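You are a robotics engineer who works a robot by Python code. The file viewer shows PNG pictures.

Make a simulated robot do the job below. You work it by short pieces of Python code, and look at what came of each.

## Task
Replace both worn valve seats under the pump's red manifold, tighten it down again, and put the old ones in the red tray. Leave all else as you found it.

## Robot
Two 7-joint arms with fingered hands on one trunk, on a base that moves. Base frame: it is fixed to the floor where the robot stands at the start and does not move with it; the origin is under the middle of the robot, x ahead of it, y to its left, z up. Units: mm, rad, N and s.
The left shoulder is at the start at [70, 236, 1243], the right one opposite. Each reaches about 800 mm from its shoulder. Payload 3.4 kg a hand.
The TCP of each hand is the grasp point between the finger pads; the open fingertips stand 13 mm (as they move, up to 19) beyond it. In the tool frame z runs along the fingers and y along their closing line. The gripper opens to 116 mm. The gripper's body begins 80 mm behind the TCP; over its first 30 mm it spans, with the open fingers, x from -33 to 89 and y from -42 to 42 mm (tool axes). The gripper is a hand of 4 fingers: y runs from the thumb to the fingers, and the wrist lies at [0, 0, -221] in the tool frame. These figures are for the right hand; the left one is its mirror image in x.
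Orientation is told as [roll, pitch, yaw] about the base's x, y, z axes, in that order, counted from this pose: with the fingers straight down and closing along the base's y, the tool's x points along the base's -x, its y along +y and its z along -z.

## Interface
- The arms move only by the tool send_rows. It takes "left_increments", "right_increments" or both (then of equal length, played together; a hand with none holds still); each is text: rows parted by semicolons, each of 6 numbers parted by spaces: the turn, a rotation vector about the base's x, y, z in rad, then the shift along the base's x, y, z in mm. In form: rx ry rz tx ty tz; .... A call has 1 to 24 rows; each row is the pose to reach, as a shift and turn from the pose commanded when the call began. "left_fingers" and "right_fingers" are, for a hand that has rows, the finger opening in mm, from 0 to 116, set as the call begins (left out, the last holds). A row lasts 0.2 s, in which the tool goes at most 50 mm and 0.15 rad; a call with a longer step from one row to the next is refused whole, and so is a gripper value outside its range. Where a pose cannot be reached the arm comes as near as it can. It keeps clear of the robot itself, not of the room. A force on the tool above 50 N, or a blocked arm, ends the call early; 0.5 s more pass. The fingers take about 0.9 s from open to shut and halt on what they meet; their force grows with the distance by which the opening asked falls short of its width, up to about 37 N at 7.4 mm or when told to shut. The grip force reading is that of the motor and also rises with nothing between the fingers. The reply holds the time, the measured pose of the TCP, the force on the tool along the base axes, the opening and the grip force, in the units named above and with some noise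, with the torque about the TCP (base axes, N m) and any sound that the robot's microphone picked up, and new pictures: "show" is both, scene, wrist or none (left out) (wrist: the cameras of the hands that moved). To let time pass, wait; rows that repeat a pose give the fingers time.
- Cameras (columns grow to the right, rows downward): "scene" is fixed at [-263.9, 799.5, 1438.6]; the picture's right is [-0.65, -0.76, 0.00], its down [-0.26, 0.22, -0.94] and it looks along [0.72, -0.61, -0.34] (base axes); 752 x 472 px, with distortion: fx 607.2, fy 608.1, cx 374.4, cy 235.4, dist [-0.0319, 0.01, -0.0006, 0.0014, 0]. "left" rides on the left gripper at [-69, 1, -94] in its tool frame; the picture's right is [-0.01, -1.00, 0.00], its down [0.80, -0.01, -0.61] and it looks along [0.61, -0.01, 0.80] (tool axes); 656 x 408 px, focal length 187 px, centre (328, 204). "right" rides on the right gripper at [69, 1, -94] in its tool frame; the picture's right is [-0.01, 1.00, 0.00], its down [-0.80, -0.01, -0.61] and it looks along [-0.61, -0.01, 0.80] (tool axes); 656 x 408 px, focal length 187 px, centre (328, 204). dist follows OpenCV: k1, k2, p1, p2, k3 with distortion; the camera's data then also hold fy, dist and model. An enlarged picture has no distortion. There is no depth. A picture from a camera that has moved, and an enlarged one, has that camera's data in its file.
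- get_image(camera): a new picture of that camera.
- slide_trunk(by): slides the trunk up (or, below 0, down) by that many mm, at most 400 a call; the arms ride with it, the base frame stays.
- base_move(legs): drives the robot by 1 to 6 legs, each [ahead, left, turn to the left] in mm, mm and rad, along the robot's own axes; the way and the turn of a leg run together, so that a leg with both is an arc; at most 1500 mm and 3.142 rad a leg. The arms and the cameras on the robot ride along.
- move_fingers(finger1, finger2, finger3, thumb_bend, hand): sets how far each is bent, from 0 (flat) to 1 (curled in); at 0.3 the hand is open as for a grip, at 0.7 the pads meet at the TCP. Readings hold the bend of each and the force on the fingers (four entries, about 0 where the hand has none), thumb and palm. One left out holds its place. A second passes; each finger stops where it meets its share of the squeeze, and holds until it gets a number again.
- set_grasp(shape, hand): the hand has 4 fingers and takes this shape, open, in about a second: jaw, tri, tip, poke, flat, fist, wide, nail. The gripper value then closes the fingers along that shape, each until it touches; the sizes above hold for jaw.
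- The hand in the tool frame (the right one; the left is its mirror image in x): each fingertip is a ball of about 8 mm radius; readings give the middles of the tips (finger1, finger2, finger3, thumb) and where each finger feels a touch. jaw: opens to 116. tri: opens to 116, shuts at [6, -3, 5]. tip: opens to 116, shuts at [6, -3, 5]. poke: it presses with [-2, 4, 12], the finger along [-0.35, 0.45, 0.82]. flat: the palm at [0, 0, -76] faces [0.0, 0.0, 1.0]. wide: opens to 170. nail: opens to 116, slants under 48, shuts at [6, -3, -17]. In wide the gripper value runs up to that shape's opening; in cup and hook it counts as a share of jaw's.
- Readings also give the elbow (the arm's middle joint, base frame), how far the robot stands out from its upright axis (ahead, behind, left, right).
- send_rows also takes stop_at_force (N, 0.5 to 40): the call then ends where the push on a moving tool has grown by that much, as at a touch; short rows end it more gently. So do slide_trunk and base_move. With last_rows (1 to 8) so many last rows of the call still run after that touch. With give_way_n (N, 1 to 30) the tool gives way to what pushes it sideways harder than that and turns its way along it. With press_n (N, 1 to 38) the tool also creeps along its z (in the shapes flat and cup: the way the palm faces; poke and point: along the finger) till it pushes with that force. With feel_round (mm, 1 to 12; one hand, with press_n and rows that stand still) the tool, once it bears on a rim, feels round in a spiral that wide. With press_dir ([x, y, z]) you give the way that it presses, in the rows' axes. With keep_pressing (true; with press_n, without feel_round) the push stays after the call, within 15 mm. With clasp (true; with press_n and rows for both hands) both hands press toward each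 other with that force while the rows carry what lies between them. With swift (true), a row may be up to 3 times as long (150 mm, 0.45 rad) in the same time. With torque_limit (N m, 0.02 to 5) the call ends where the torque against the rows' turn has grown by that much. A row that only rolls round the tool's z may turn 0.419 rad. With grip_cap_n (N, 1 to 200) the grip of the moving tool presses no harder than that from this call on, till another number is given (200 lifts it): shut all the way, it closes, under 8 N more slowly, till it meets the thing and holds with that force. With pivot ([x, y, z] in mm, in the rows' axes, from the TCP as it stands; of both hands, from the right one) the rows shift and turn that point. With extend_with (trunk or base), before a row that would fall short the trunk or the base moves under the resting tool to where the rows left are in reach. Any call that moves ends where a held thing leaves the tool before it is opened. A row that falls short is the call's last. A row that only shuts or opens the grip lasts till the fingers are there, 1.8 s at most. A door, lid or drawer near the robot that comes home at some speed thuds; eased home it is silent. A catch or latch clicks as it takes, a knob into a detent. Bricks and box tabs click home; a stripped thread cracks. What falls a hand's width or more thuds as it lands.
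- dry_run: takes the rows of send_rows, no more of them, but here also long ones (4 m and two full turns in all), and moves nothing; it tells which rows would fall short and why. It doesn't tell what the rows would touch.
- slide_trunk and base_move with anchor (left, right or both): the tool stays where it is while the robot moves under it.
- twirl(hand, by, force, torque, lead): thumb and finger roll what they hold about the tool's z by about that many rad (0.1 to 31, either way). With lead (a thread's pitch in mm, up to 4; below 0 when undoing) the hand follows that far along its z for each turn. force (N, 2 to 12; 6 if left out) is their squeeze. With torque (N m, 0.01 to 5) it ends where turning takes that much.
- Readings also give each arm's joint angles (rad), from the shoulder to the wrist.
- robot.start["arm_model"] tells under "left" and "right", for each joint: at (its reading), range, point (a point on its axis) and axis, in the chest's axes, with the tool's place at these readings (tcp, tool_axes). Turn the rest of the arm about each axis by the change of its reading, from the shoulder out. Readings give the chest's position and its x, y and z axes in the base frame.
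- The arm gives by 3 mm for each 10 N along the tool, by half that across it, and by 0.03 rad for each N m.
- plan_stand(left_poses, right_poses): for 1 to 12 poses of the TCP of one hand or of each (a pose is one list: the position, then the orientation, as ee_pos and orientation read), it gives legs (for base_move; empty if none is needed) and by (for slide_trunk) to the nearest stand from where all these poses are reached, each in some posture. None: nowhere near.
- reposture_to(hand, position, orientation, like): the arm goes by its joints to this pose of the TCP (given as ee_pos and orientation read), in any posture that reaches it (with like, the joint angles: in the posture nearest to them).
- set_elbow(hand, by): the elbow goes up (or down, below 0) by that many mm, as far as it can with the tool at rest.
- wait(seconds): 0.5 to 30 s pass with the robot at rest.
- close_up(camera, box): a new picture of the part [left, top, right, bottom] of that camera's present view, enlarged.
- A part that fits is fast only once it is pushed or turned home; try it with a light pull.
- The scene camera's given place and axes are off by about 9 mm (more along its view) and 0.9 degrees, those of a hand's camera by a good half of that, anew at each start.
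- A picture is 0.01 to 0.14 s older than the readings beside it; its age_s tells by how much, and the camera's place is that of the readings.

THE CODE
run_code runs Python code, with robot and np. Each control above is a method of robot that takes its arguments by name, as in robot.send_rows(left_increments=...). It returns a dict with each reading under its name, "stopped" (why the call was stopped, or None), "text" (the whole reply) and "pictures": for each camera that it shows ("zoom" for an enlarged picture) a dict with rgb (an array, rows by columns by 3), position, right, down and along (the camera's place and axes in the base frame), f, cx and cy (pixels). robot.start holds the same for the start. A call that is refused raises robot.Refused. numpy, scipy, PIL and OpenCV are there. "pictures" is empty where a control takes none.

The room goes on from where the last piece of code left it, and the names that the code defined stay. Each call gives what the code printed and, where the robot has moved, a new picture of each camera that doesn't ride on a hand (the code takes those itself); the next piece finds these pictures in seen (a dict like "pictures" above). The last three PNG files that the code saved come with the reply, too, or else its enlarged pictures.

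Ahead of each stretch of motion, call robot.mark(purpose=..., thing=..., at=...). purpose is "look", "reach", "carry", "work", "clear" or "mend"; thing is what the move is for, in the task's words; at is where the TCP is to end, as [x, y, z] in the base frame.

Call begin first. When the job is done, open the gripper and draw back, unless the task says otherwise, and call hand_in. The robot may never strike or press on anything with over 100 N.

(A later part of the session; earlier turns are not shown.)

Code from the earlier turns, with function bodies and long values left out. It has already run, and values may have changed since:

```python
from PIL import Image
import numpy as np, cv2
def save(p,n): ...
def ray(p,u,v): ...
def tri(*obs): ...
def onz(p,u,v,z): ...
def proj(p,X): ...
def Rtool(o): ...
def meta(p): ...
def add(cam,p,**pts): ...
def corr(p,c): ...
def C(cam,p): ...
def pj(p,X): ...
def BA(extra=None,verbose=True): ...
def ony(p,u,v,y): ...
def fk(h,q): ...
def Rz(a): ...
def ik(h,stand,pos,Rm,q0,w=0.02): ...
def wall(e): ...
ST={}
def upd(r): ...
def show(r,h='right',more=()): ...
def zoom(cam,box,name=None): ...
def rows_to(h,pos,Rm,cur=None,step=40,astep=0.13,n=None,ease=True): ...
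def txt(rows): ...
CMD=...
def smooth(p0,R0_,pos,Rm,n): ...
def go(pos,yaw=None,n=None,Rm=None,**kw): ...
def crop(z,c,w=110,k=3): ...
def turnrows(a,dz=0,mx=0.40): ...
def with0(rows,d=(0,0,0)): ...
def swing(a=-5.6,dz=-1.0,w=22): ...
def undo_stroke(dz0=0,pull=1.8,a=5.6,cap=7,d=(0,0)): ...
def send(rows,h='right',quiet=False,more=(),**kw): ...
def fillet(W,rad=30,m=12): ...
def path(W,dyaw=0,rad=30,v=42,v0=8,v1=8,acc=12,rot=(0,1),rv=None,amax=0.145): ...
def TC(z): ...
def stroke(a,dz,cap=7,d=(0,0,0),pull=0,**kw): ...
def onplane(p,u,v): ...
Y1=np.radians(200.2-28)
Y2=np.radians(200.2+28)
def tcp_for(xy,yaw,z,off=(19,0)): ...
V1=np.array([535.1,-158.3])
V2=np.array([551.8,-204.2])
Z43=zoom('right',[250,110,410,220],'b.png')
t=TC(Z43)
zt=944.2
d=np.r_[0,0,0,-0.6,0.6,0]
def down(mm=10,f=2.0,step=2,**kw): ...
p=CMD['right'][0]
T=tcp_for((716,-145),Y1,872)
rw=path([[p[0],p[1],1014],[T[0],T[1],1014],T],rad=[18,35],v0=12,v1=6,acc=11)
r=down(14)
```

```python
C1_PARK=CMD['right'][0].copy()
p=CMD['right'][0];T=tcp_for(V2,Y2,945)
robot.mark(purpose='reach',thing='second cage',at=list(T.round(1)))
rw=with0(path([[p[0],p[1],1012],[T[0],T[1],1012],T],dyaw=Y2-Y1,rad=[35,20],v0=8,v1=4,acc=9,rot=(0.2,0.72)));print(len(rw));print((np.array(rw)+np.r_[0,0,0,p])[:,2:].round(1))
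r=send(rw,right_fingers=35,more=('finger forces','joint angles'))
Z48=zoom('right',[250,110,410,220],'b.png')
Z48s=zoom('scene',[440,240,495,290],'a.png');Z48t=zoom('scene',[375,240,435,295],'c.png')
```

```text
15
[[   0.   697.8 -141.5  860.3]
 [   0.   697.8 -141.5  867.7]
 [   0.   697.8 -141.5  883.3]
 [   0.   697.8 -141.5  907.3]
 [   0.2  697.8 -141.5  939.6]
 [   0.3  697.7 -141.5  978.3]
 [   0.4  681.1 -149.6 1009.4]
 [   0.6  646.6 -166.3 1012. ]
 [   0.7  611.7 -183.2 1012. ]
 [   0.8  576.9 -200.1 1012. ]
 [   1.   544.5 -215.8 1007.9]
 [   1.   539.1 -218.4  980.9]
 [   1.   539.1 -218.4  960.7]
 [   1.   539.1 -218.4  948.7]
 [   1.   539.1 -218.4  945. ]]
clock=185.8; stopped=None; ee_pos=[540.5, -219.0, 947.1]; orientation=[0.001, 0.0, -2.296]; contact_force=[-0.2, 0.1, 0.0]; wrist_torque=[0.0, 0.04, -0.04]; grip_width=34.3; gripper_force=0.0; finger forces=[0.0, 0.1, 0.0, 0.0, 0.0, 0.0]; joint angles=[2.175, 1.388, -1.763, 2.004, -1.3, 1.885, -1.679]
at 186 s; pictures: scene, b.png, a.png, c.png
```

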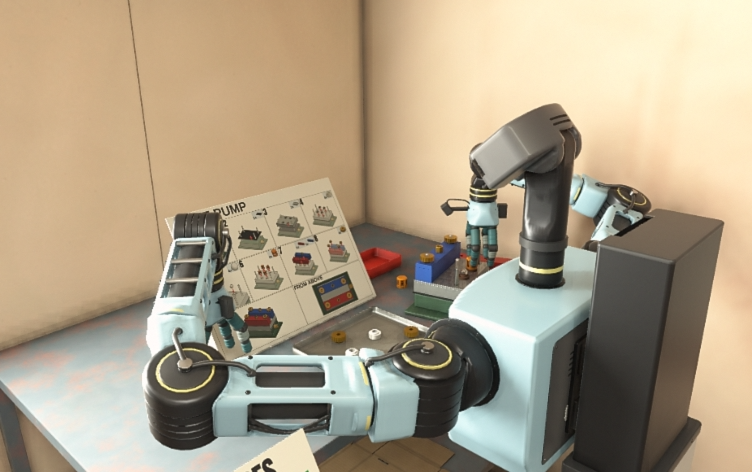

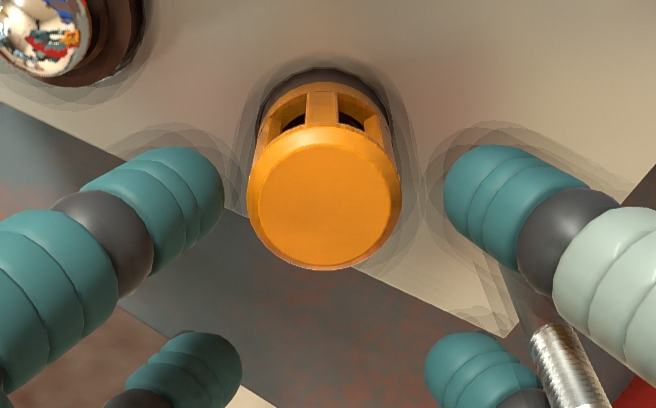

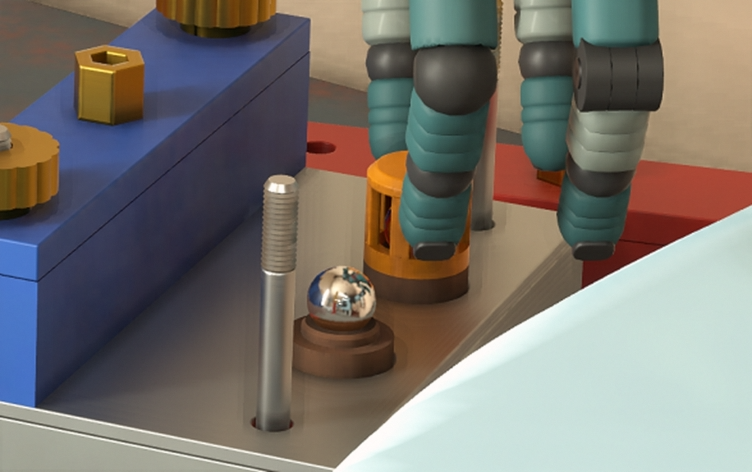

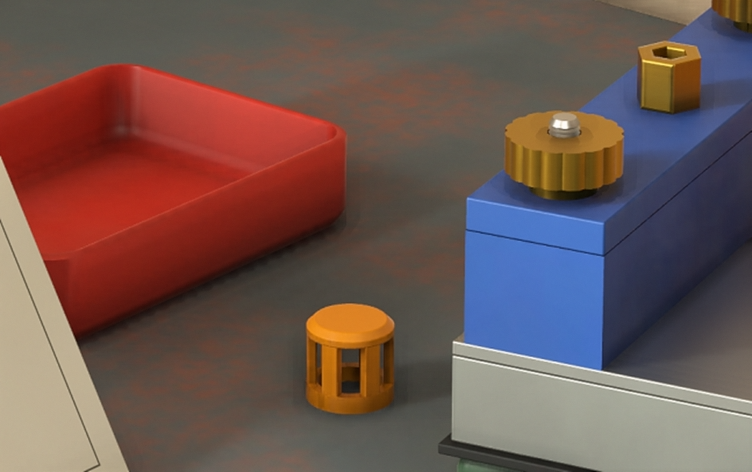

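```python
CMD['right']=(np.array([539.8,-218.7,946.8]),CMD['right'][1])
o=onz(TC(Z48),324.5,205,946.8-940);print(o)
def tool_shift(o,ref=(19,0)):
    return CMD['right'][1]@np.array([o[0]-ref[0],o[1]-ref[1],0])
d=np.r_[0,0,0,tool_shift(o,(18.8,0))+[0,0,-2.5]];print(d)
r=send([d]*4,right_fingers=0,grip_cap_n=4,more=('finger forces','fingertips','touch'))
CAGE2_CMD=CMD['right'][0].copy()
Z49=zoom('right',[250,110,410,220],'c.png')
assert r['right_finger forces'][0]>1 and r['right_finger forces'][4]>1
robot.mark(purpose='carry',thing='second cage, to the table behind the pump',at=[715,-235,861])
r=send([np.r_[0,0,0,0,0,z] for z in (2,6,13,21,28)],stop_at_force=8,more=('finger forces','fingertips'))
Z50=zoom('right',[250,110,410,220],'b.png')
Z50s=zoom('scene',[440,235,495,285],'a.png')
```

```text
[19.3 -1.5  6.8]
[ 0.          0.          0.         -0.7843204   1.37289084 -2.5035    ]
clock=187.2; stopped=None; ee_pos=[539.7, -217.1, 943.9]; orientation=[0.001, 0.0, -2.296]; contact_force=[-0.9, -0.2, 0.2]; wrist_torque=[0.0, -0.03, 0.01]; grip_width=15.1; gripper_force=0.2; finger forces=[0.5, 0.1, 0.1, 0.0, 0.4, 0.0]; fingertips=[[19.1, 18.9, 5.2], [-19.6, 9.9, 5.3], [-18.4, -6.9, 5.2], [19.5, -21.0, 5.1]]; touch=[[18.3, 10.8, 5.0], None, None, [16.6, -13.3, 4.3]]
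Traceback (most recent call last):
  File "code62", line 9, in <module>
    assert r['right_finger forces'][0]>1 and r['right_finger forces'][4]>1
           ^^^^^^^^^^^^^^^^^^^^^^^^^^^^^^^^^^^^^^^^^^^^^^^^^^^^^^^^^^^^^^^
AssertionError
at 187 s; pictures: scene, c.png
```

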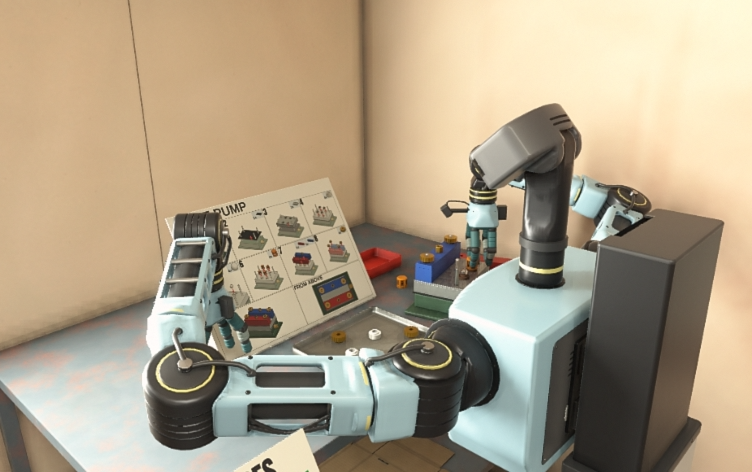

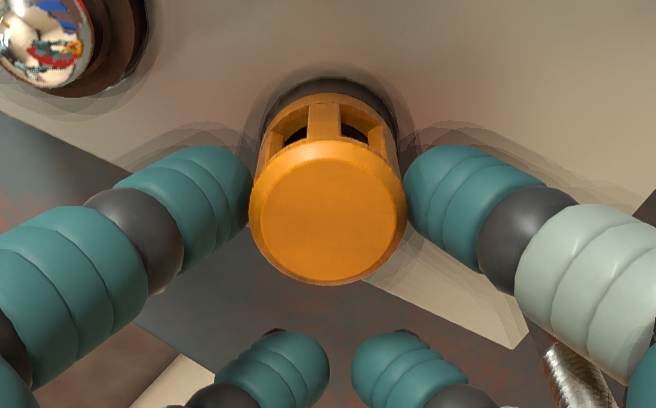

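```python
robot.mark(purpose='carry',thing='second cage, to the table behind the pump',at=[715,-228,861])
r=send([np.r_[0,0,0,0,0,z] for z in (0,0,2,6,13,21,28)],stop_at_force=8,more=('finger forces','fingertips'))
Z50=zoom('right',[250,110,410,220],'c.png')
Z50s=zoom('scene',[440,235,495,285],'a.png')
assert r['stopped'] is None and r['right_finger forces'][0]>2
p=CMD['right'][0];T=tcp_for((728,-214),Y2,868)
rw=path([[p[0],p[1],1014],[T[0],T[1],1014],T],rad=[18,35],v0=12,v1=6,acc=11);print(len(rw))
r=send(rw,more=('finger forces','joint angles'))
r=down(14)
Z51=zoom('right',[250,110,410,220],'b.png')
```

```text
clock=189.3; stopped=None; ee_pos=[538.5, -218.7, 969.9]; orientation=[0.001, -0.002, -2.296]; contact_force=[0.6, 0.2, 0.0]; wrist_torque=[0.03, 0.04, 0.0]; grip_width=13.1; gripper_force=3.4; finger forces=[3.0, 0.0, 0.0, 0.0, 3.1, 0.1]; fingertips=[[18.8, 17.8, 5.5], [-19.1, 8.0, 4.0], [-18.8, -4.8, 5.4], [18.5, -19.0, 4.7]]
12
clock=192.1; stopped=None; ee_pos=[715.3, -228.4, 862.1]; orientation=[0.001, -0.002, -2.298]; contact_force=[-0.4, -0.6, -0.6]; wrist_torque=[-0.01, -0.01, 0.01]; grip_width=13.3; gripper_force=4.1; finger forces=[3.9, 0.1, 0.0, 0.1, 3.8, 0.0]; joint angles=[1.871, 0.904, -1.871, 1.222, -1.381, 1.576, -2.035]
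clock=193.4; stopped=stopped in row 4 (right hand): the force on the tool changed by as much as was asked; the commanded pose now lies on the row's line, as far along as the tool got; ee_pos=[712.4, -226.6, 860.9]; orientation=[0.001, 0.0, -2.296]; contact_force=[0.3, 0.6, -0.1]; wrist_torque=[-0.01, 0.0, 0.0]; grip_width=13.3; gripper_force=4.1; finger forces=[4.0, 0.1, 0.0, 0.1, 4.0, 0.0]
   >> ["stopped in row 4 (right hand): the force on the tool changed by as much as was asked; the commanded pose now lies on the row's line, as far along as the tool got"]
at 193 s; pictures: scene, c.png, a.png, b.png
```

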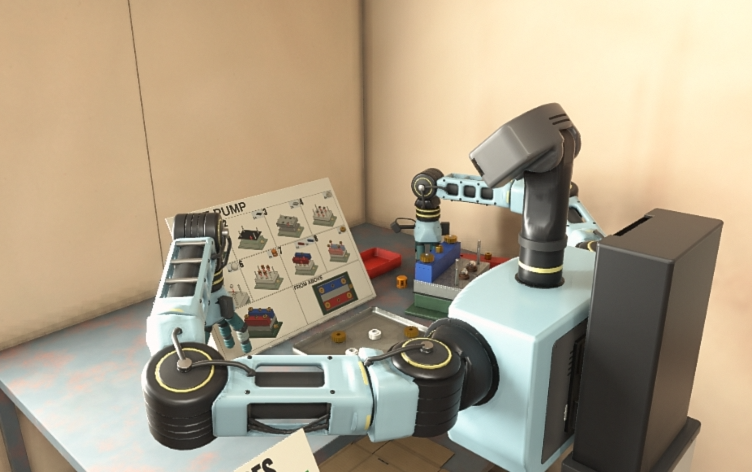

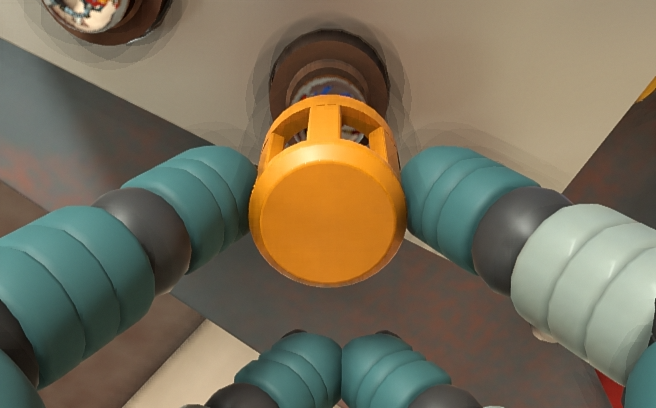

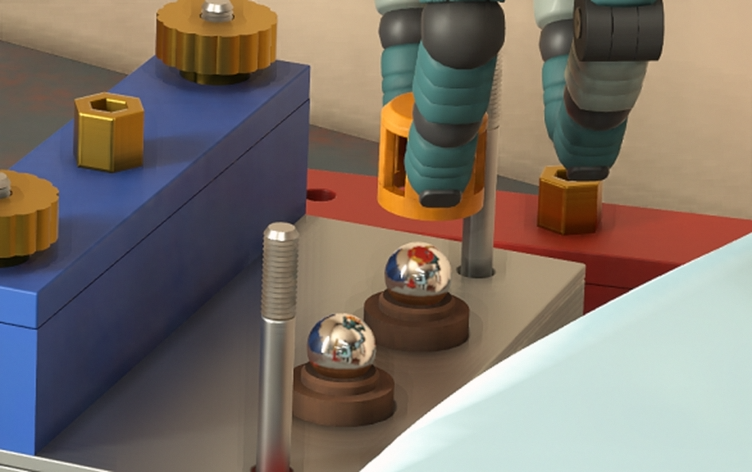

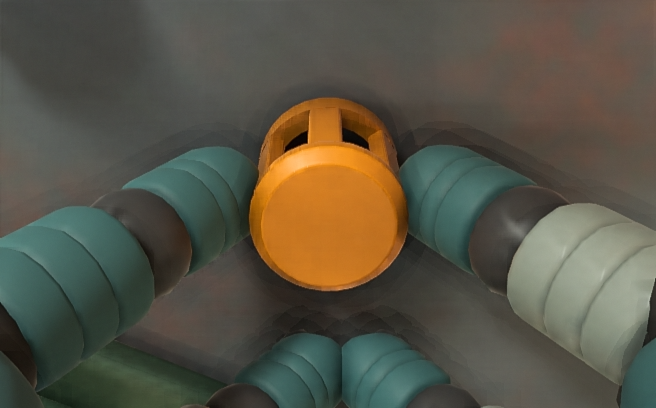

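```python
CMD['right']=(np.array([714.3,-227.8,860.6]),CMD['right'][1]);C2_PARK=CMD['right'][0].copy()
def sync(g=0.4):
    p,Rm=CMD['right'];CMD['right']=(p+g*(np.array(ST['right_ee_pos'])-p),Rm)
p=CMD['right'][0];T=tcp_for(V1,Y1,937)+[-0.4,0.6,0]
robot.mark(purpose='reach',thing='first ball',at=list(T.round(1)))
rw=with0(path([[p[0],p[1],1012],[T[0],T[1],1012],T],dyaw=Y1-Y2,rad=[35,20],v0=8,v1=3,acc=8,rot=(0.2,0.7)));print(len(rw))
r=send(rw,right_fingers=32,more=('finger forces','joint angles'));sync();print(CMD['right'][0])
Z52=zoom('right',[280,125,380,190],'b.png')
Z52s=zoom('scene',[440,240,495,290],'a.png')
```

```text
16
clock=197.7; stopped=None; ee_pos=[515.9, -157.4, 939.4]; orientation=[0.001, -0.003, 3.01]; contact_force=[0.1, 0.0, 0.2]; wrist_torque=[-0.01, 0.03, 0.03]; grip_width=30.2; gripper_force=0.0; finger forces=[0.0, 0.0, 0.1, 0.0, 0.0, 0.0]; joint angles=[2.213, 1.306, -1.808, 2.155, -1.218, 1.796, -0.478]
[ 515.88547462 -156.03284247  937.96      ]
at 198 s; pictures: scene, b.png, a.png
```

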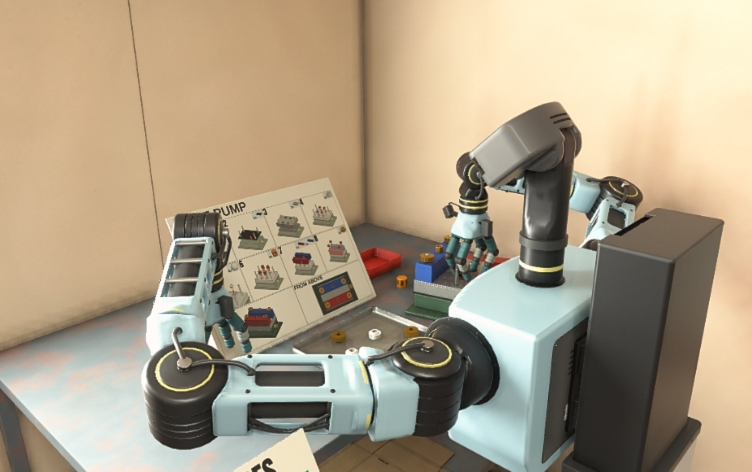

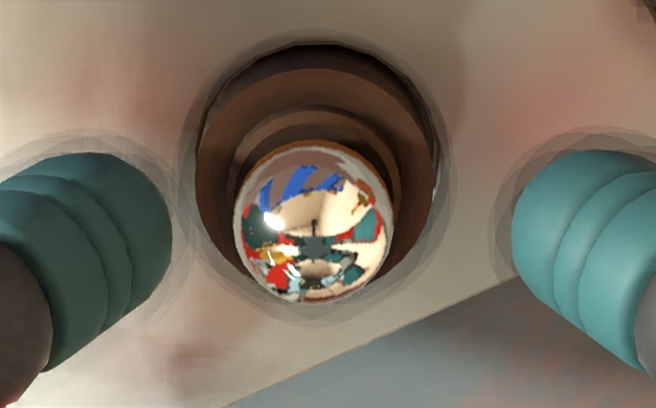

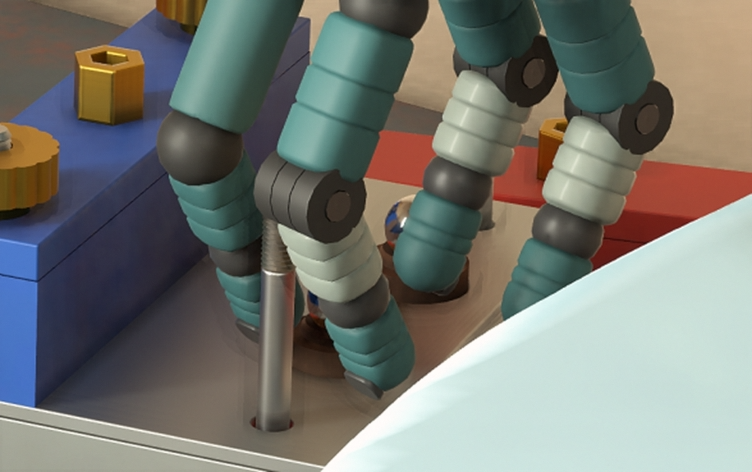

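```python
t=TC(Z52);print(t['f'])
def bydia(t,u,v,dpx,D):
    o,d=ray(t,u,v);depth=D*t['f']/dpx;return (o+d*depth/(d@t['along'])).round(1)
print(bydia(t,314,224,160,16.0),onz(t,314,224,939-925),'flange',onz(t,196,187,939-916.3),onz(t,433,187,939-916.3),onz(t,315,69,939-916.3))
print('tips',proj(t,[19,23.1,10]),proj(t,[19,-23.1,10]))
def overlay(z,circles,name,k=1.6):
    t=TC(z);im=cv2.resize(z['rgb'],None,fx=k,fy=k,interpolation=cv2.INTER_CUBIC)
    for (x,y,zz,rr,col) in circles:
        P=np.array([pj(t,[x+rr*np.cos(a),y+rr*np.sin(a),zz]) for a in np.linspace(0,6.283,48)])
        for q in P: cv2.circle(im,(int(round((q[0]+.5)*k)),int(round((q[1]+.5)*k))),1,col,-1)
    Image.fromarray(im).save(name)
overlay(Z52,[(18.8,-2.6,22.7,12.5,(0,255,0)),(18.8,-2.6,28.6,12.9,(0,255,255)),(18.8,-2.6,20.3,9,(255,255,0))],'a.png')
```

```text
1176.4
[17.8 -2.3 16.3] [18.8 -2.3 14. ] flange [ 19.  -14.5  22.7] [18.9 10.  22.7] [31.  -2.1 22.7]
tips [580.7 239.8] [ 94.8 240.6]
at 198 s; pictures: a.png
```

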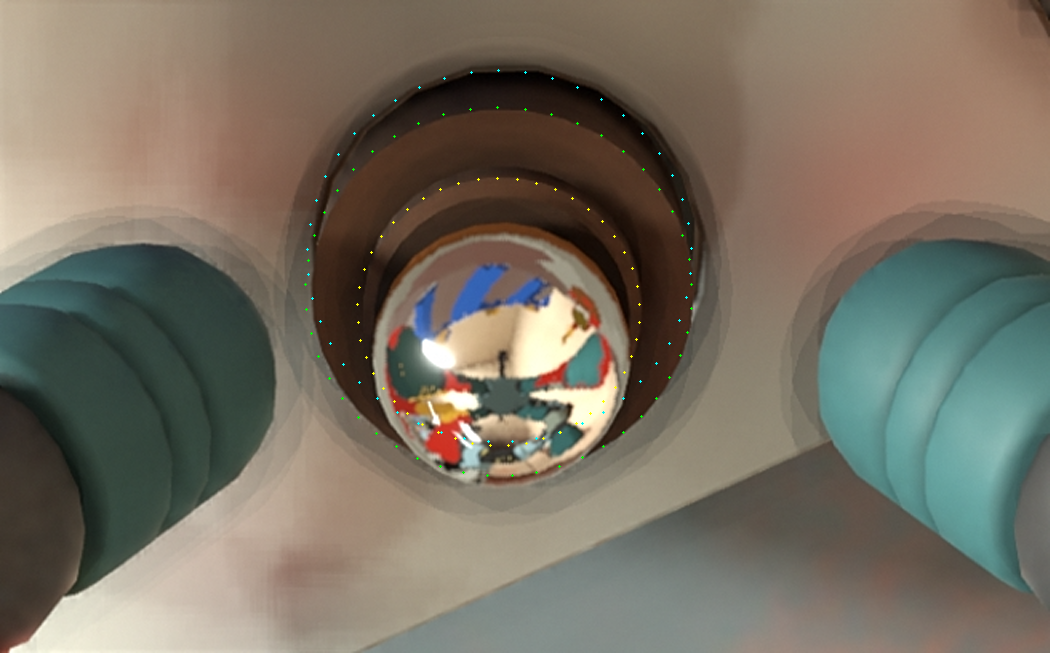

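```python
d=np.r_[0,0,0,tool_shift((18.7,-2.3),(19,-0.3))+[0,0,-3.7]];print(d)
r=send([d*0.7]+[d]*5,right_fingers=0,grip_cap_n=4,more=('finger forces','fingertips','touch'))
BALL1_CMD=CMD['right'][0].copy()
Z53=zoom('right',[280,125,380,190],'b.png')
Z53s=zoom('scene',[440,240,495,290],'a.png')
```

```text
[ 0.          0.          0.         -0.03457746  2.02207824 -3.702     ]
clock=199.4; stopped=None; ee_pos=[515.7, -153.6, 935.6]; orientation=[0.0, -0.003, 3.01]; contact_force=[0.9, 1.0, 1.3]; wrist_torque=[0.01, 0.01, 0.02]; grip_width=5.5; gripper_force=4.6; finger forces=[5.2, 0.0, 0.0, 0.0, 5.7, 0.0]; fingertips=[[19.0, 15.6, 4.3], [-19.1, 5.9, 3.7], [-19.4, -5.9, 4.2], [18.6, -13.3, 5.8]]; touch=[[18.1, 9.2, 5.3], None, None, [18.1, -7.1, 5.1]]
at 199 s; pictures: scene, b.png, a.png
```

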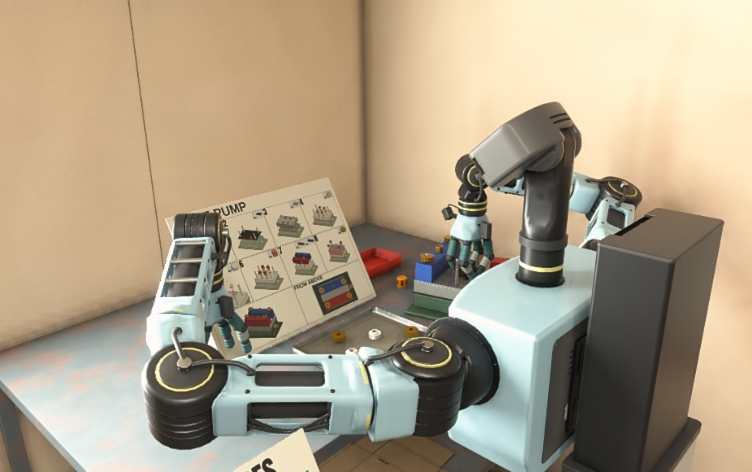

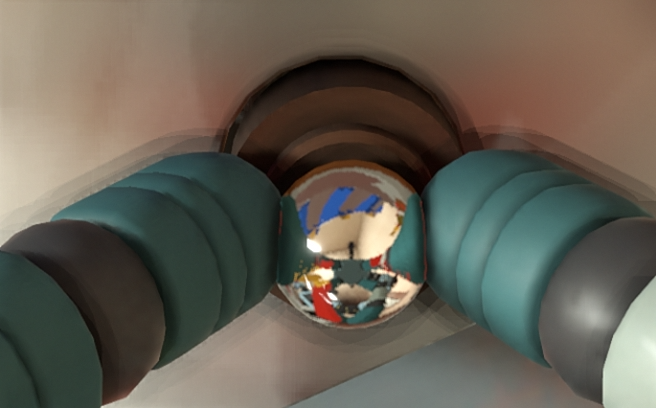

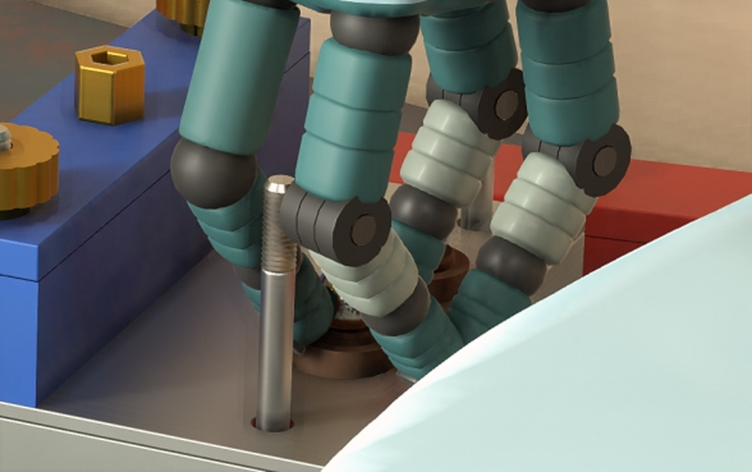

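```python
N1=np.array([564.6,79.0]);N2=np.array([535.5,160.5])
p=CMD['right'][0];T=tcp_for(N1,Y1,886,off=(18.5,1.2))
robot.mark(purpose='carry',thing='first ball, onto the first new seat',at=[round(T[0],1),round(T[1],1),869])
rw=path([[p[0],p[1],1008],[T[0],T[1],1008],T],rad=[16,60],v=38,v0=4,v1=4,acc=8);print(len(rw))
r=send(rw,more=('finger forces','touch'));sync();print(CMD['right'][0])
Z54=zoom('right',[280,115,380,190],'b.png')
Z54s=zoom('scene',[350,305,400,345],'a.png');Z54p=zoom('scene',[440,240,495,290],'c.png')
```

```text
16
clock=203.7; stopped=None; ee_pos=[546.5, 82.1, 886.5]; orientation=[0.001, -0.003, 3.01]; contact_force=[-0.2, -0.5, -0.9]; wrist_torque=[-0.01, 0.0, 0.01]; grip_width=5.5; gripper_force=4.2; finger forces=[5.1, 0.1, 0.1, 0.1, 5.1, 0.0]; touch=[[18.3, 9.9, 5.1], None, None, [18.2, -6.9, 4.4]]
[546.46041418  82.4597813  886.2       ]
at 204 s; pictures: scene, b.png, a.png, c.png
```

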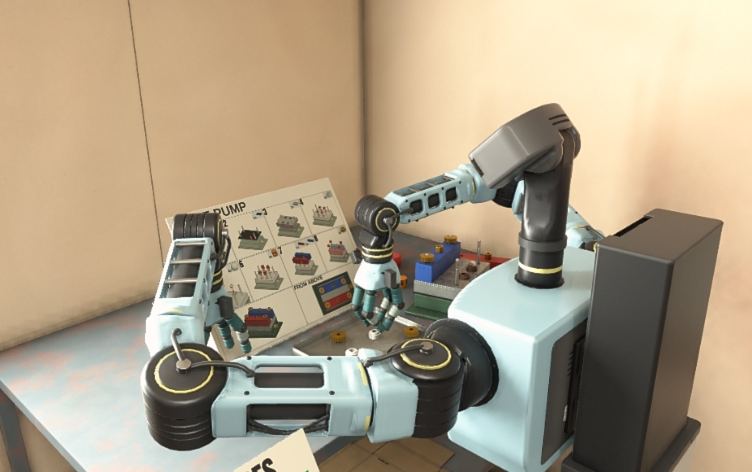

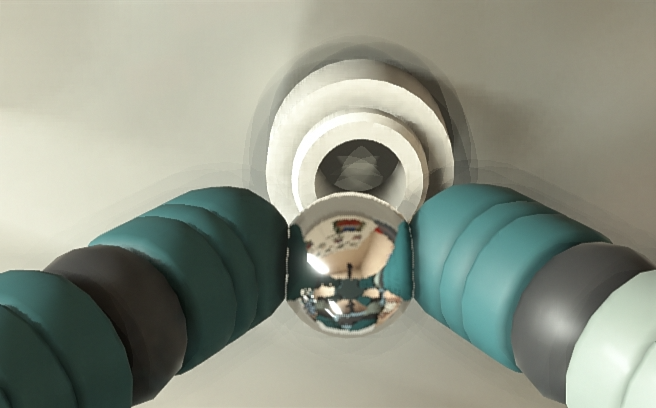

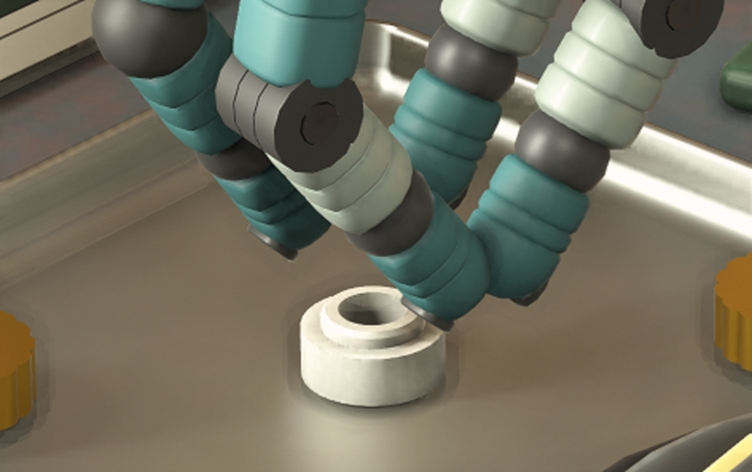

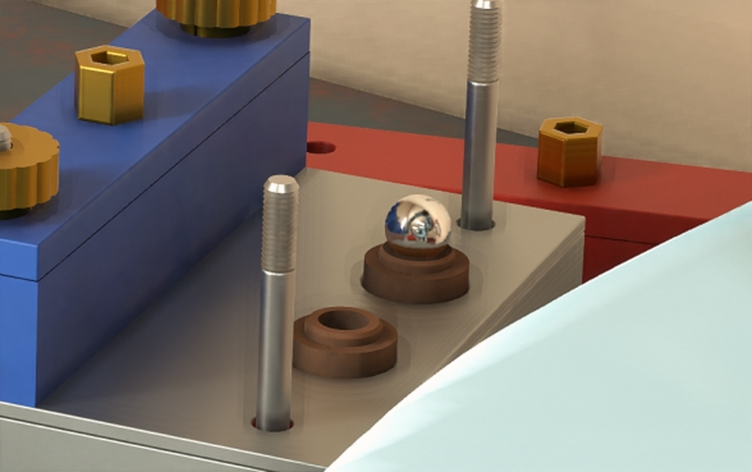

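```python
t=TC(Z54);z0=886.3
s=onz(t,360,186,z0-853.2);b=onz(t,349.5,264,10.8);print('seat',s,'ball',b,bydia(t,349.5,264,144,16))
overlay(Z54,[(s[0],s[1],z0-853.2,6,(255,0,0)),(s[0],s[1],z0-849.7,12.5,(0,160,0)),(s[0],s[1],z0-839.2,12.5,(0,0,255))],'a.png')
```

```text
seat [18.7  3.3 33.1] ball [18.5  1.5 10.8] [18.3  1.5 11.2]
at 204 s; pictures: a.png
```

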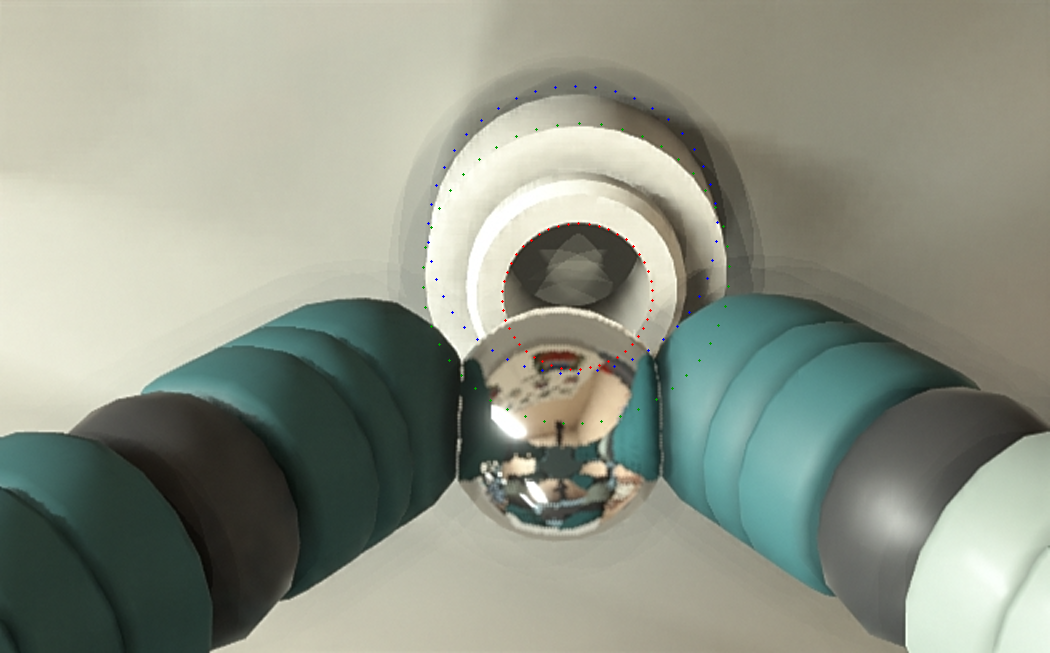

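```python
d=tool_shift(s,b[:2])
r=send([np.r_[0,0,0,d[0]*a,d[1]*a,-z] for a,z in((.7,4),(1,9),(1,13),(1,15),(1,17),(1,18.5),(1,20))],stop_at_force=1.8,more=('finger forces','touch'))
Z55=zoom('right',[280,115,380,190],'b.png')
Z55s=zoom('scene',[350,305,400,345],'a.png')
```

```text
clock=205.6; stopped=None; ee_pos=[546.4, 80.4, 866.9]; orientation=[0.001, -0.001, 3.01]; contact_force=[-0.5, -0.3, 2.0]; wrist_torque=[-0.06, -0.04, -0.01]; grip_width=5.6; gripper_force=4.3; finger forces=[5.5, 0.0, 0.1, 0.0, 5.5, 0.0]; touch=[[17.8, 9.1, 4.8], None, None, [18.9, -6.8, 4.6]]
at 206 s; pictures: scene, b.png, a.png
```

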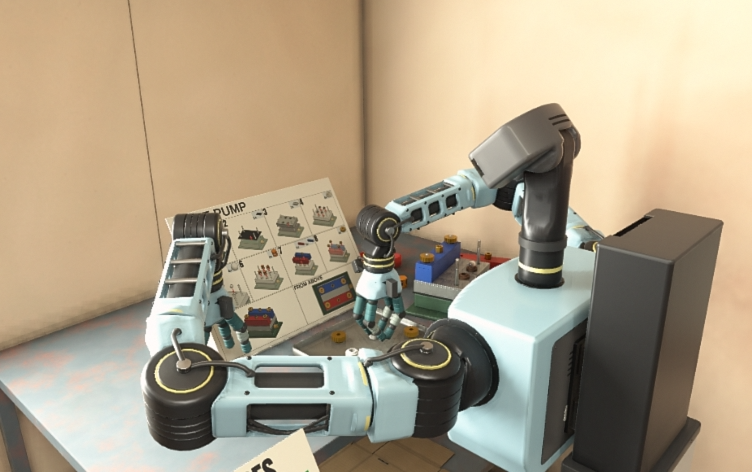

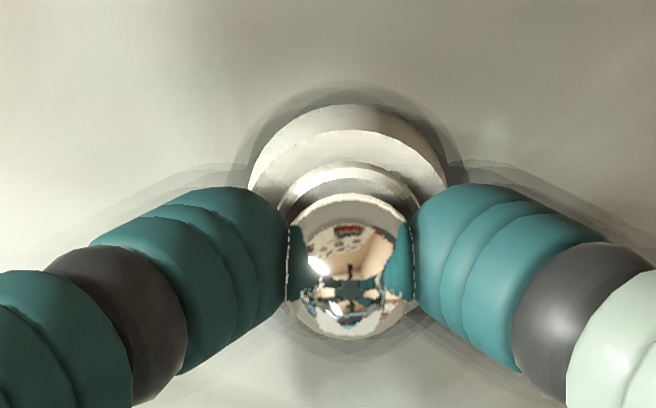

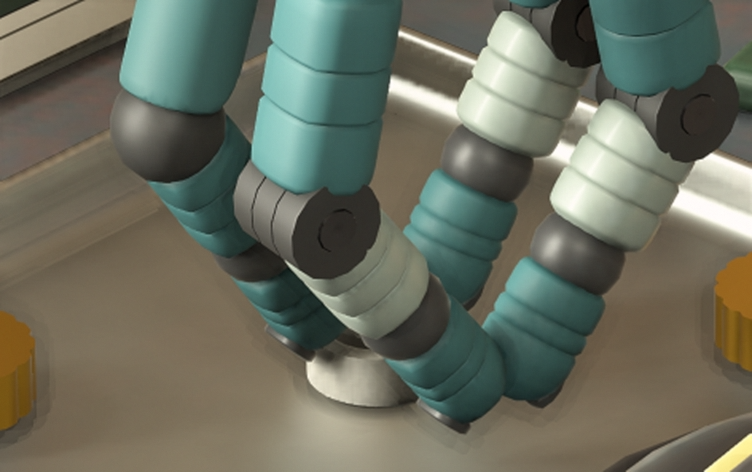

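```python
N1_CMD=CMD['right'][0].copy()
p=CMD['right'][0];T=np.r_[BALL1_CMD[:2]+[0,-0.8],933.5]
robot.mark(purpose='reach',thing='first worn valve seat',at=[round(T[0],1),round(T[1],1),929])
rw=[np.r_[0,0,0,0,0,0.6]]+path([[p[0],p[1],1008],[T[0],T[1],1008],T],rad=[60,18],v0=6,v1=3,acc=9);print(len(rw))
r=send(rw,right_fingers=35,more=('finger forces','joint angles'));sync();print(CMD['right'][0])
Z56=zoom('right',[280,115,380,190],'b.png')
Z56s=zoom('scene',[440,240,495,290],'a.png');Z56t=zoom('scene',[350,305,400,345],'c.png')
```

```text
16
clock=210.6; stopped=None; ee_pos=[514.2, -155.6, 930.4]; orientation=[0.0, -0.003, 3.01]; contact_force=[0.4, 0.1, -0.5]; wrist_torque=[-0.03, -0.01, -0.01]; grip_width=36.1; gripper_force=0.1; finger forces=[0.0, 0.0, 0.1, 0.0, 0.0, 0.0]; joint angles=[2.213, 1.311, -1.826, 2.171, -1.229, 1.778, -0.475]
[ 515.1905383  -155.12645854  932.26      ]
at 211 s; pictures: scene, b.png, a.png, c.png
```

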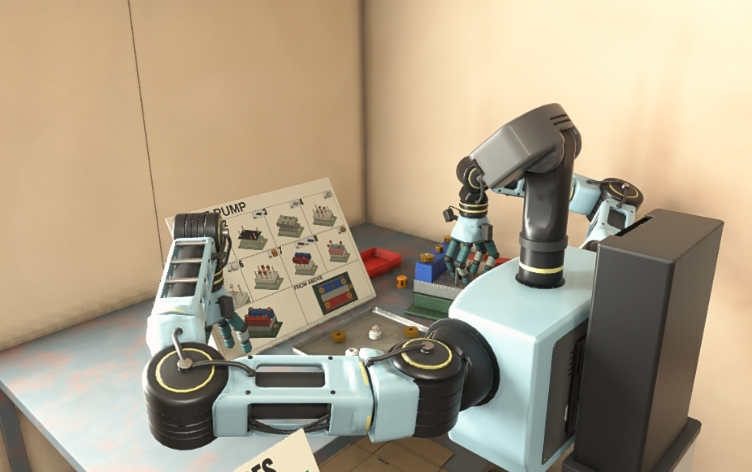

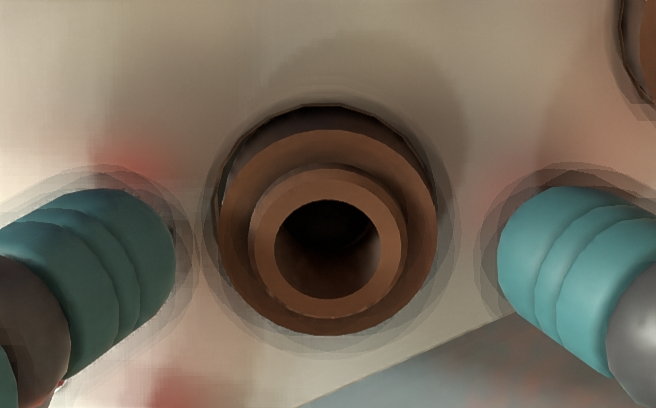

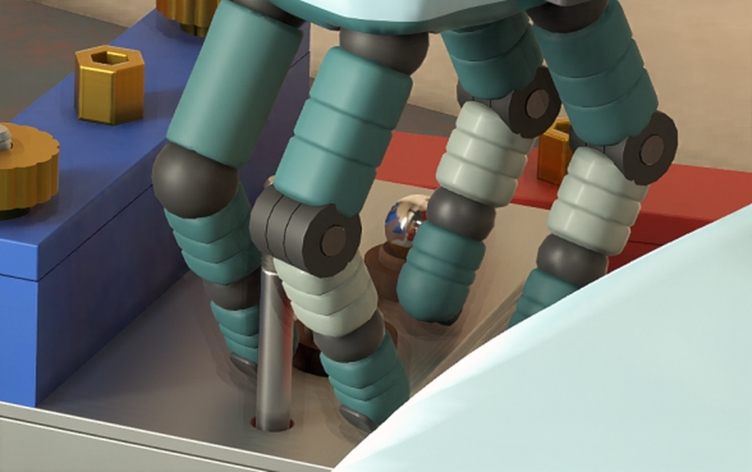

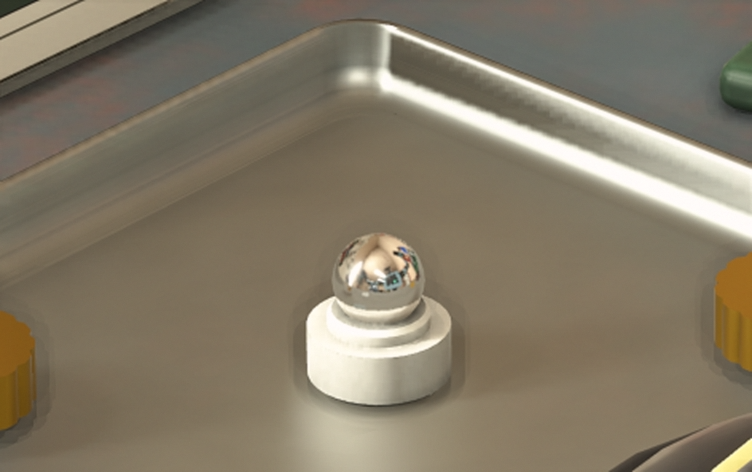

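```python
CMD['right']=(np.r_[CMD['right'][0][:2],930.8],CMD['right'][1])
s=onz(TC(Z56),326.5,249,930.8-919.7);print(s,onz(TC(Z56),219,232,930.8-916.3),onz(TC(Z56),438,232,930.8-916.3))
d=tool_shift(s,(19,0));print(d)
r=send([np.r_[0,0,0,d[0],d[1],-z] for z in(0.5,1.5,2.5,3.2)],stop_at_force=1.5,more=('finger forces','touch'))
Z57=zoom('right',[280,115,380,190],'c.png')
r=send([np.zeros(6)]*5,right_fingers=0,grip_cap_n=6,more=('finger forces','fingertips','touch','mean force'))
SEAT1_CMD=CMD['right'][0].copy()
Z58=zoom('right',[280,115,380,190],'b.png')
Z58s=zoom('scene',[440,240,495,290],'a.png');Z58w=zoom('right',[130,0,530,250])
```

```text
[20.1 -1.1 11.1] [ 20.6 -13.1  14.5] [20.6 11.5 14.5]
[ 1.23501236  0.94590869 -0.0011    ]
clock=211.9; stopped=None; ee_pos=[516.9, -153.1, 929.5]; orientation=[0.001, -0.001, 3.01]; contact_force=[0.0, -0.3, 1.9]; wrist_torque=[-0.03, -0.02, 0.03]; grip_width=36.1; gripper_force=0.1; finger forces=[1.2, 0.0, 0.0, 0.1, 0.0, 0.0]; touch=[[18.7, 28.1, 14.5], None, None, None]
clock=214.1; stopped=None; ee_pos=[516.7, -153.2, 929.8]; orientation=[0.001, -0.001, 3.01]; contact_force=[0.4, -0.6, 2.3]; wrist_torque=[0.0, -0.07, -0.03]; grip_width=11.6; gripper_force=4.9; finger forces=[4.1, 0.0, 0.1, 0.1, 3.9, 0.0]; fingertips=[[18.9, 17.7, 3.5], [-20.3, 6.5, 4.1], [-19.2, -6.2, 4.1], [19.1, -16.1, 3.8]]; touch=[[17.8, 12.9, 8.1], None, None, [16.8, -11.2, 7.8]]; mean force=[0.31, -0.27, 1.9]
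at 214 s; pictures: scene, c.png, b.png, a.png
```

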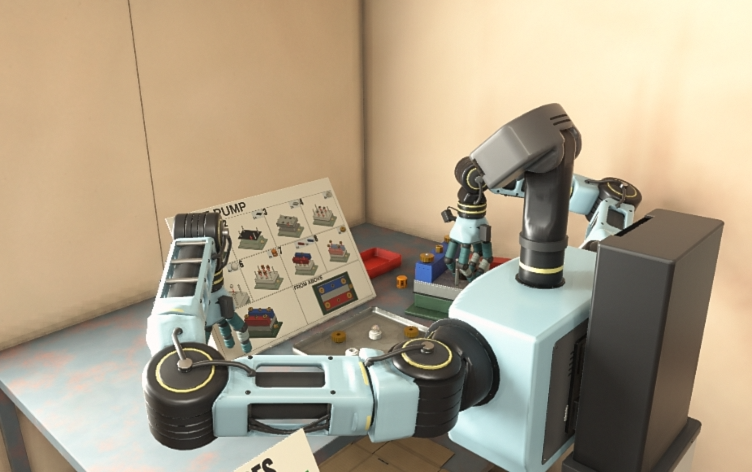

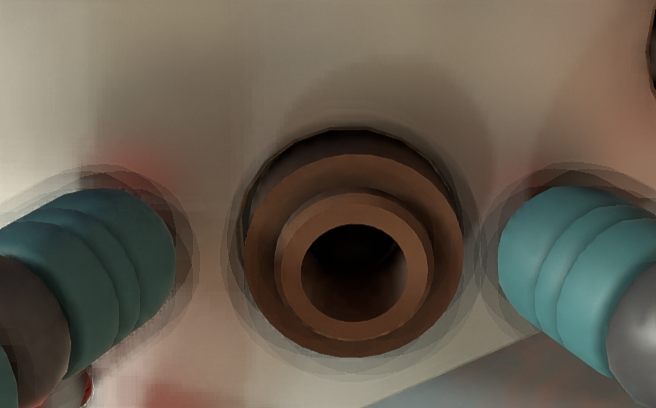

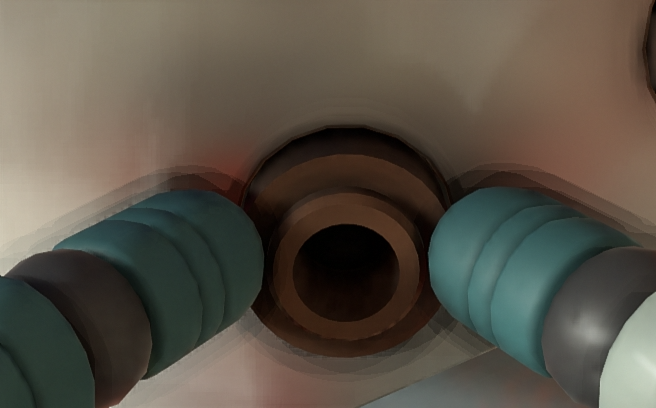

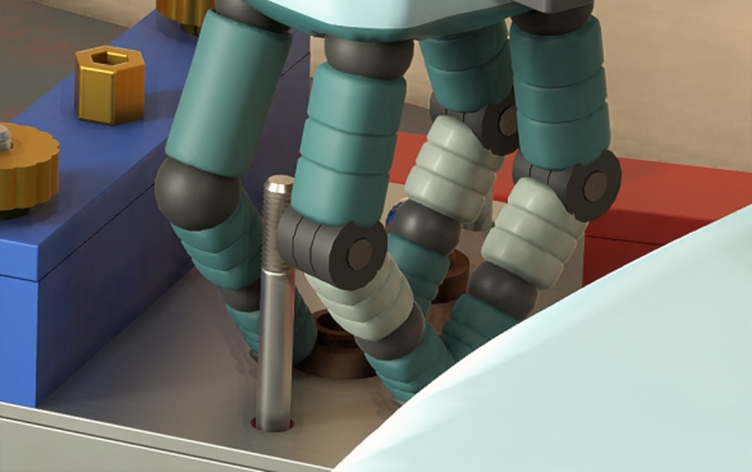

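```python
robot.mark(purpose='reach',thing='first worn valve seat, with the nail pinch',at=[round(SEAT1_CMD[0],1),round(SEAT1_CMD[1],1),910])
CMD['right']=(np.r_[CMD['right'][0][:2],929.0],CMD['right'][1])
r=send([np.r_[0,0,0,0,0,z] for z in(1,6,20,40,58,66)],right_fingers=33,more=('finger forces',))
r=robot.set_grasp(shape='nail',hand='right');show(r,'right',('fingertips','bend'))
r=send([np.r_[0,0,0,0,0,z] for z in(0,-2,-5,-8)],right_fingers=36,more=('finger forces','fingertips','bend'))
Z59=zoom('right',[220,100,440,260],'b.png')
Z59s=zoom('scene',[425,215,505,290],'a.png')
```

```text
clock=215.8; stopped=None; ee_pos=[517.0, -152.7, 995.7]; orientation=[0.0, -0.003, 3.01]; contact_force=[-0.4, -0.8, -0.7]; wrist_torque=[-0.01, -0.02, -0.01]; grip_width=32.6; gripper_force=0.1; finger forces=[0.0, 0.0, 0.0, 0.0, 0.0, 0.0]
clock=216.7; stopped=None; ee_pos=[517.1, -152.7, 995.5]; orientation=[0.0, -0.003, 3.01]; contact_force=[-0.4, -0.2, 0.4]; wrist_torque=[-0.04, -0.03, -0.01]; grip_width=115.8; gripper_force=0.1; fingertips=[[19.3, 63.8, 4.6], [-18.3, 64.3, 5.6], [-19.4, -65.6, 5.8], [19.7, -65.8, 5.1]]; bend=[0.31, 0.31, 0.31, 0.28]
clock=219.3; stopped=None; ee_pos=[517.8, -153.1, 987.8]; orientation=[0.0, -0.003, 3.008]; contact_force=[0.3, -0.7, 0.4]; wrist_torque=[0.01, 0.0, 0.01]; grip_width=36.3; gripper_force=0.0; finger forces=[0.0, 0.0, 0.0, 0.0, 0.0, 0.0]; fingertips=[[20.0, 24.7, -16.2], [-19.2, 25.2, -17.0], [-18.7, -25.8, -16.1], [18.6, -25.3, -15.9]]; bend=[0.61, 0.61, 0.61, 0.48]
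at 219 s; pictures: scene, b.png, a.png
```

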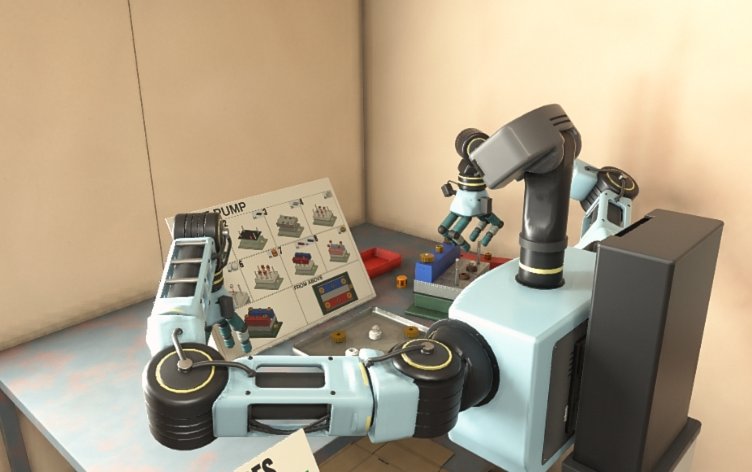

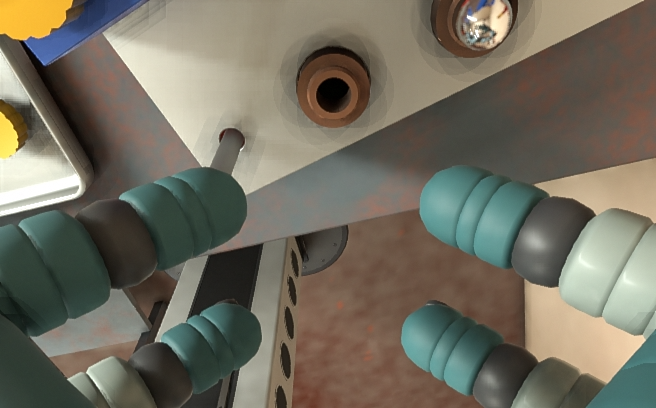

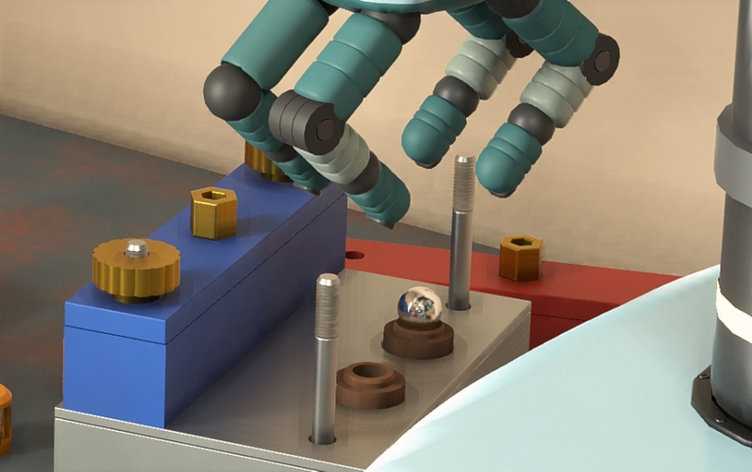

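```python
sync();s=onz(TC(Z59),333.5,97,CMD['right'][0][2]-919.7);print(s,CMD['right'][0])
d=tool_shift(s,(19,0))*0.7;z0=CMD['right'][0][2]
r=send([np.r_[0,0,0,d[0]*a,d[1]*a,z-z0] for a,z in((.5,981),(1,966),(1,950),(1,938),(1,930))],more=('finger forces',))
r=send([np.r_[0,0,0,0,0,-z] for z in(5,10,14,17,19,21,22.5,24,25)],stop_at_force=2.5,more=('finger forces','touch','fingertips'))
Z60=zoom('right',[260,125,400,235],'b.png')
Z60s=zoom('scene',[440,240,495,290],'a.png')
```

```text
[15.   1.2 67.6] [ 516.97533039 -153.74832991  987.32      ]
clock=220.7; stopped=None; ee_pos=[513.9, -154.5, 929.7]; orientation=[0.001, -0.003, 3.008]; contact_force=[0.2, -0.1, 0.2]; wrist_torque=[0.01, -0.03, -0.01]; grip_width=36.3; gripper_force=0.0; finger forces=[0.0, 0.0, 0.0, 0.0, 0.0, 0.1]
clock=223.1; stopped=stopped in row 9 (right hand): the force on the tool changed by as much as was asked; the commanded pose now lies on the row's line, as far along as the tool got; ee_pos=[514.4, -153.8, 908.1]; orientation=[0.0, -0.003, 3.01]; contact_force=[-0.2, -0.3, 1.6]; wrist_torque=[0.01, 0.01, 0.02]; grip_width=35.2; gripper_force=0.1; finger forces=[0.7, 0.0, 0.5, 0.1, 0.1, 0.1]; touch=[[18.7, 24.0, -6.8], None, [-15.7, -24.0, -7.0], None]; fingertips=[[19.4, 25.3, -16.5], [-19.2, 25.2, -17.0], [-19.1, -24.4, -17.1], [18.6, -25.3, -15.9]]
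   >> ["stopped in row 9 (right hand): the force on the tool changed by as much as was asked; the commanded pose now lies on the row's line, as far along as the tool got"]
at 223 s; pictures: scene, b.png, a.png
```

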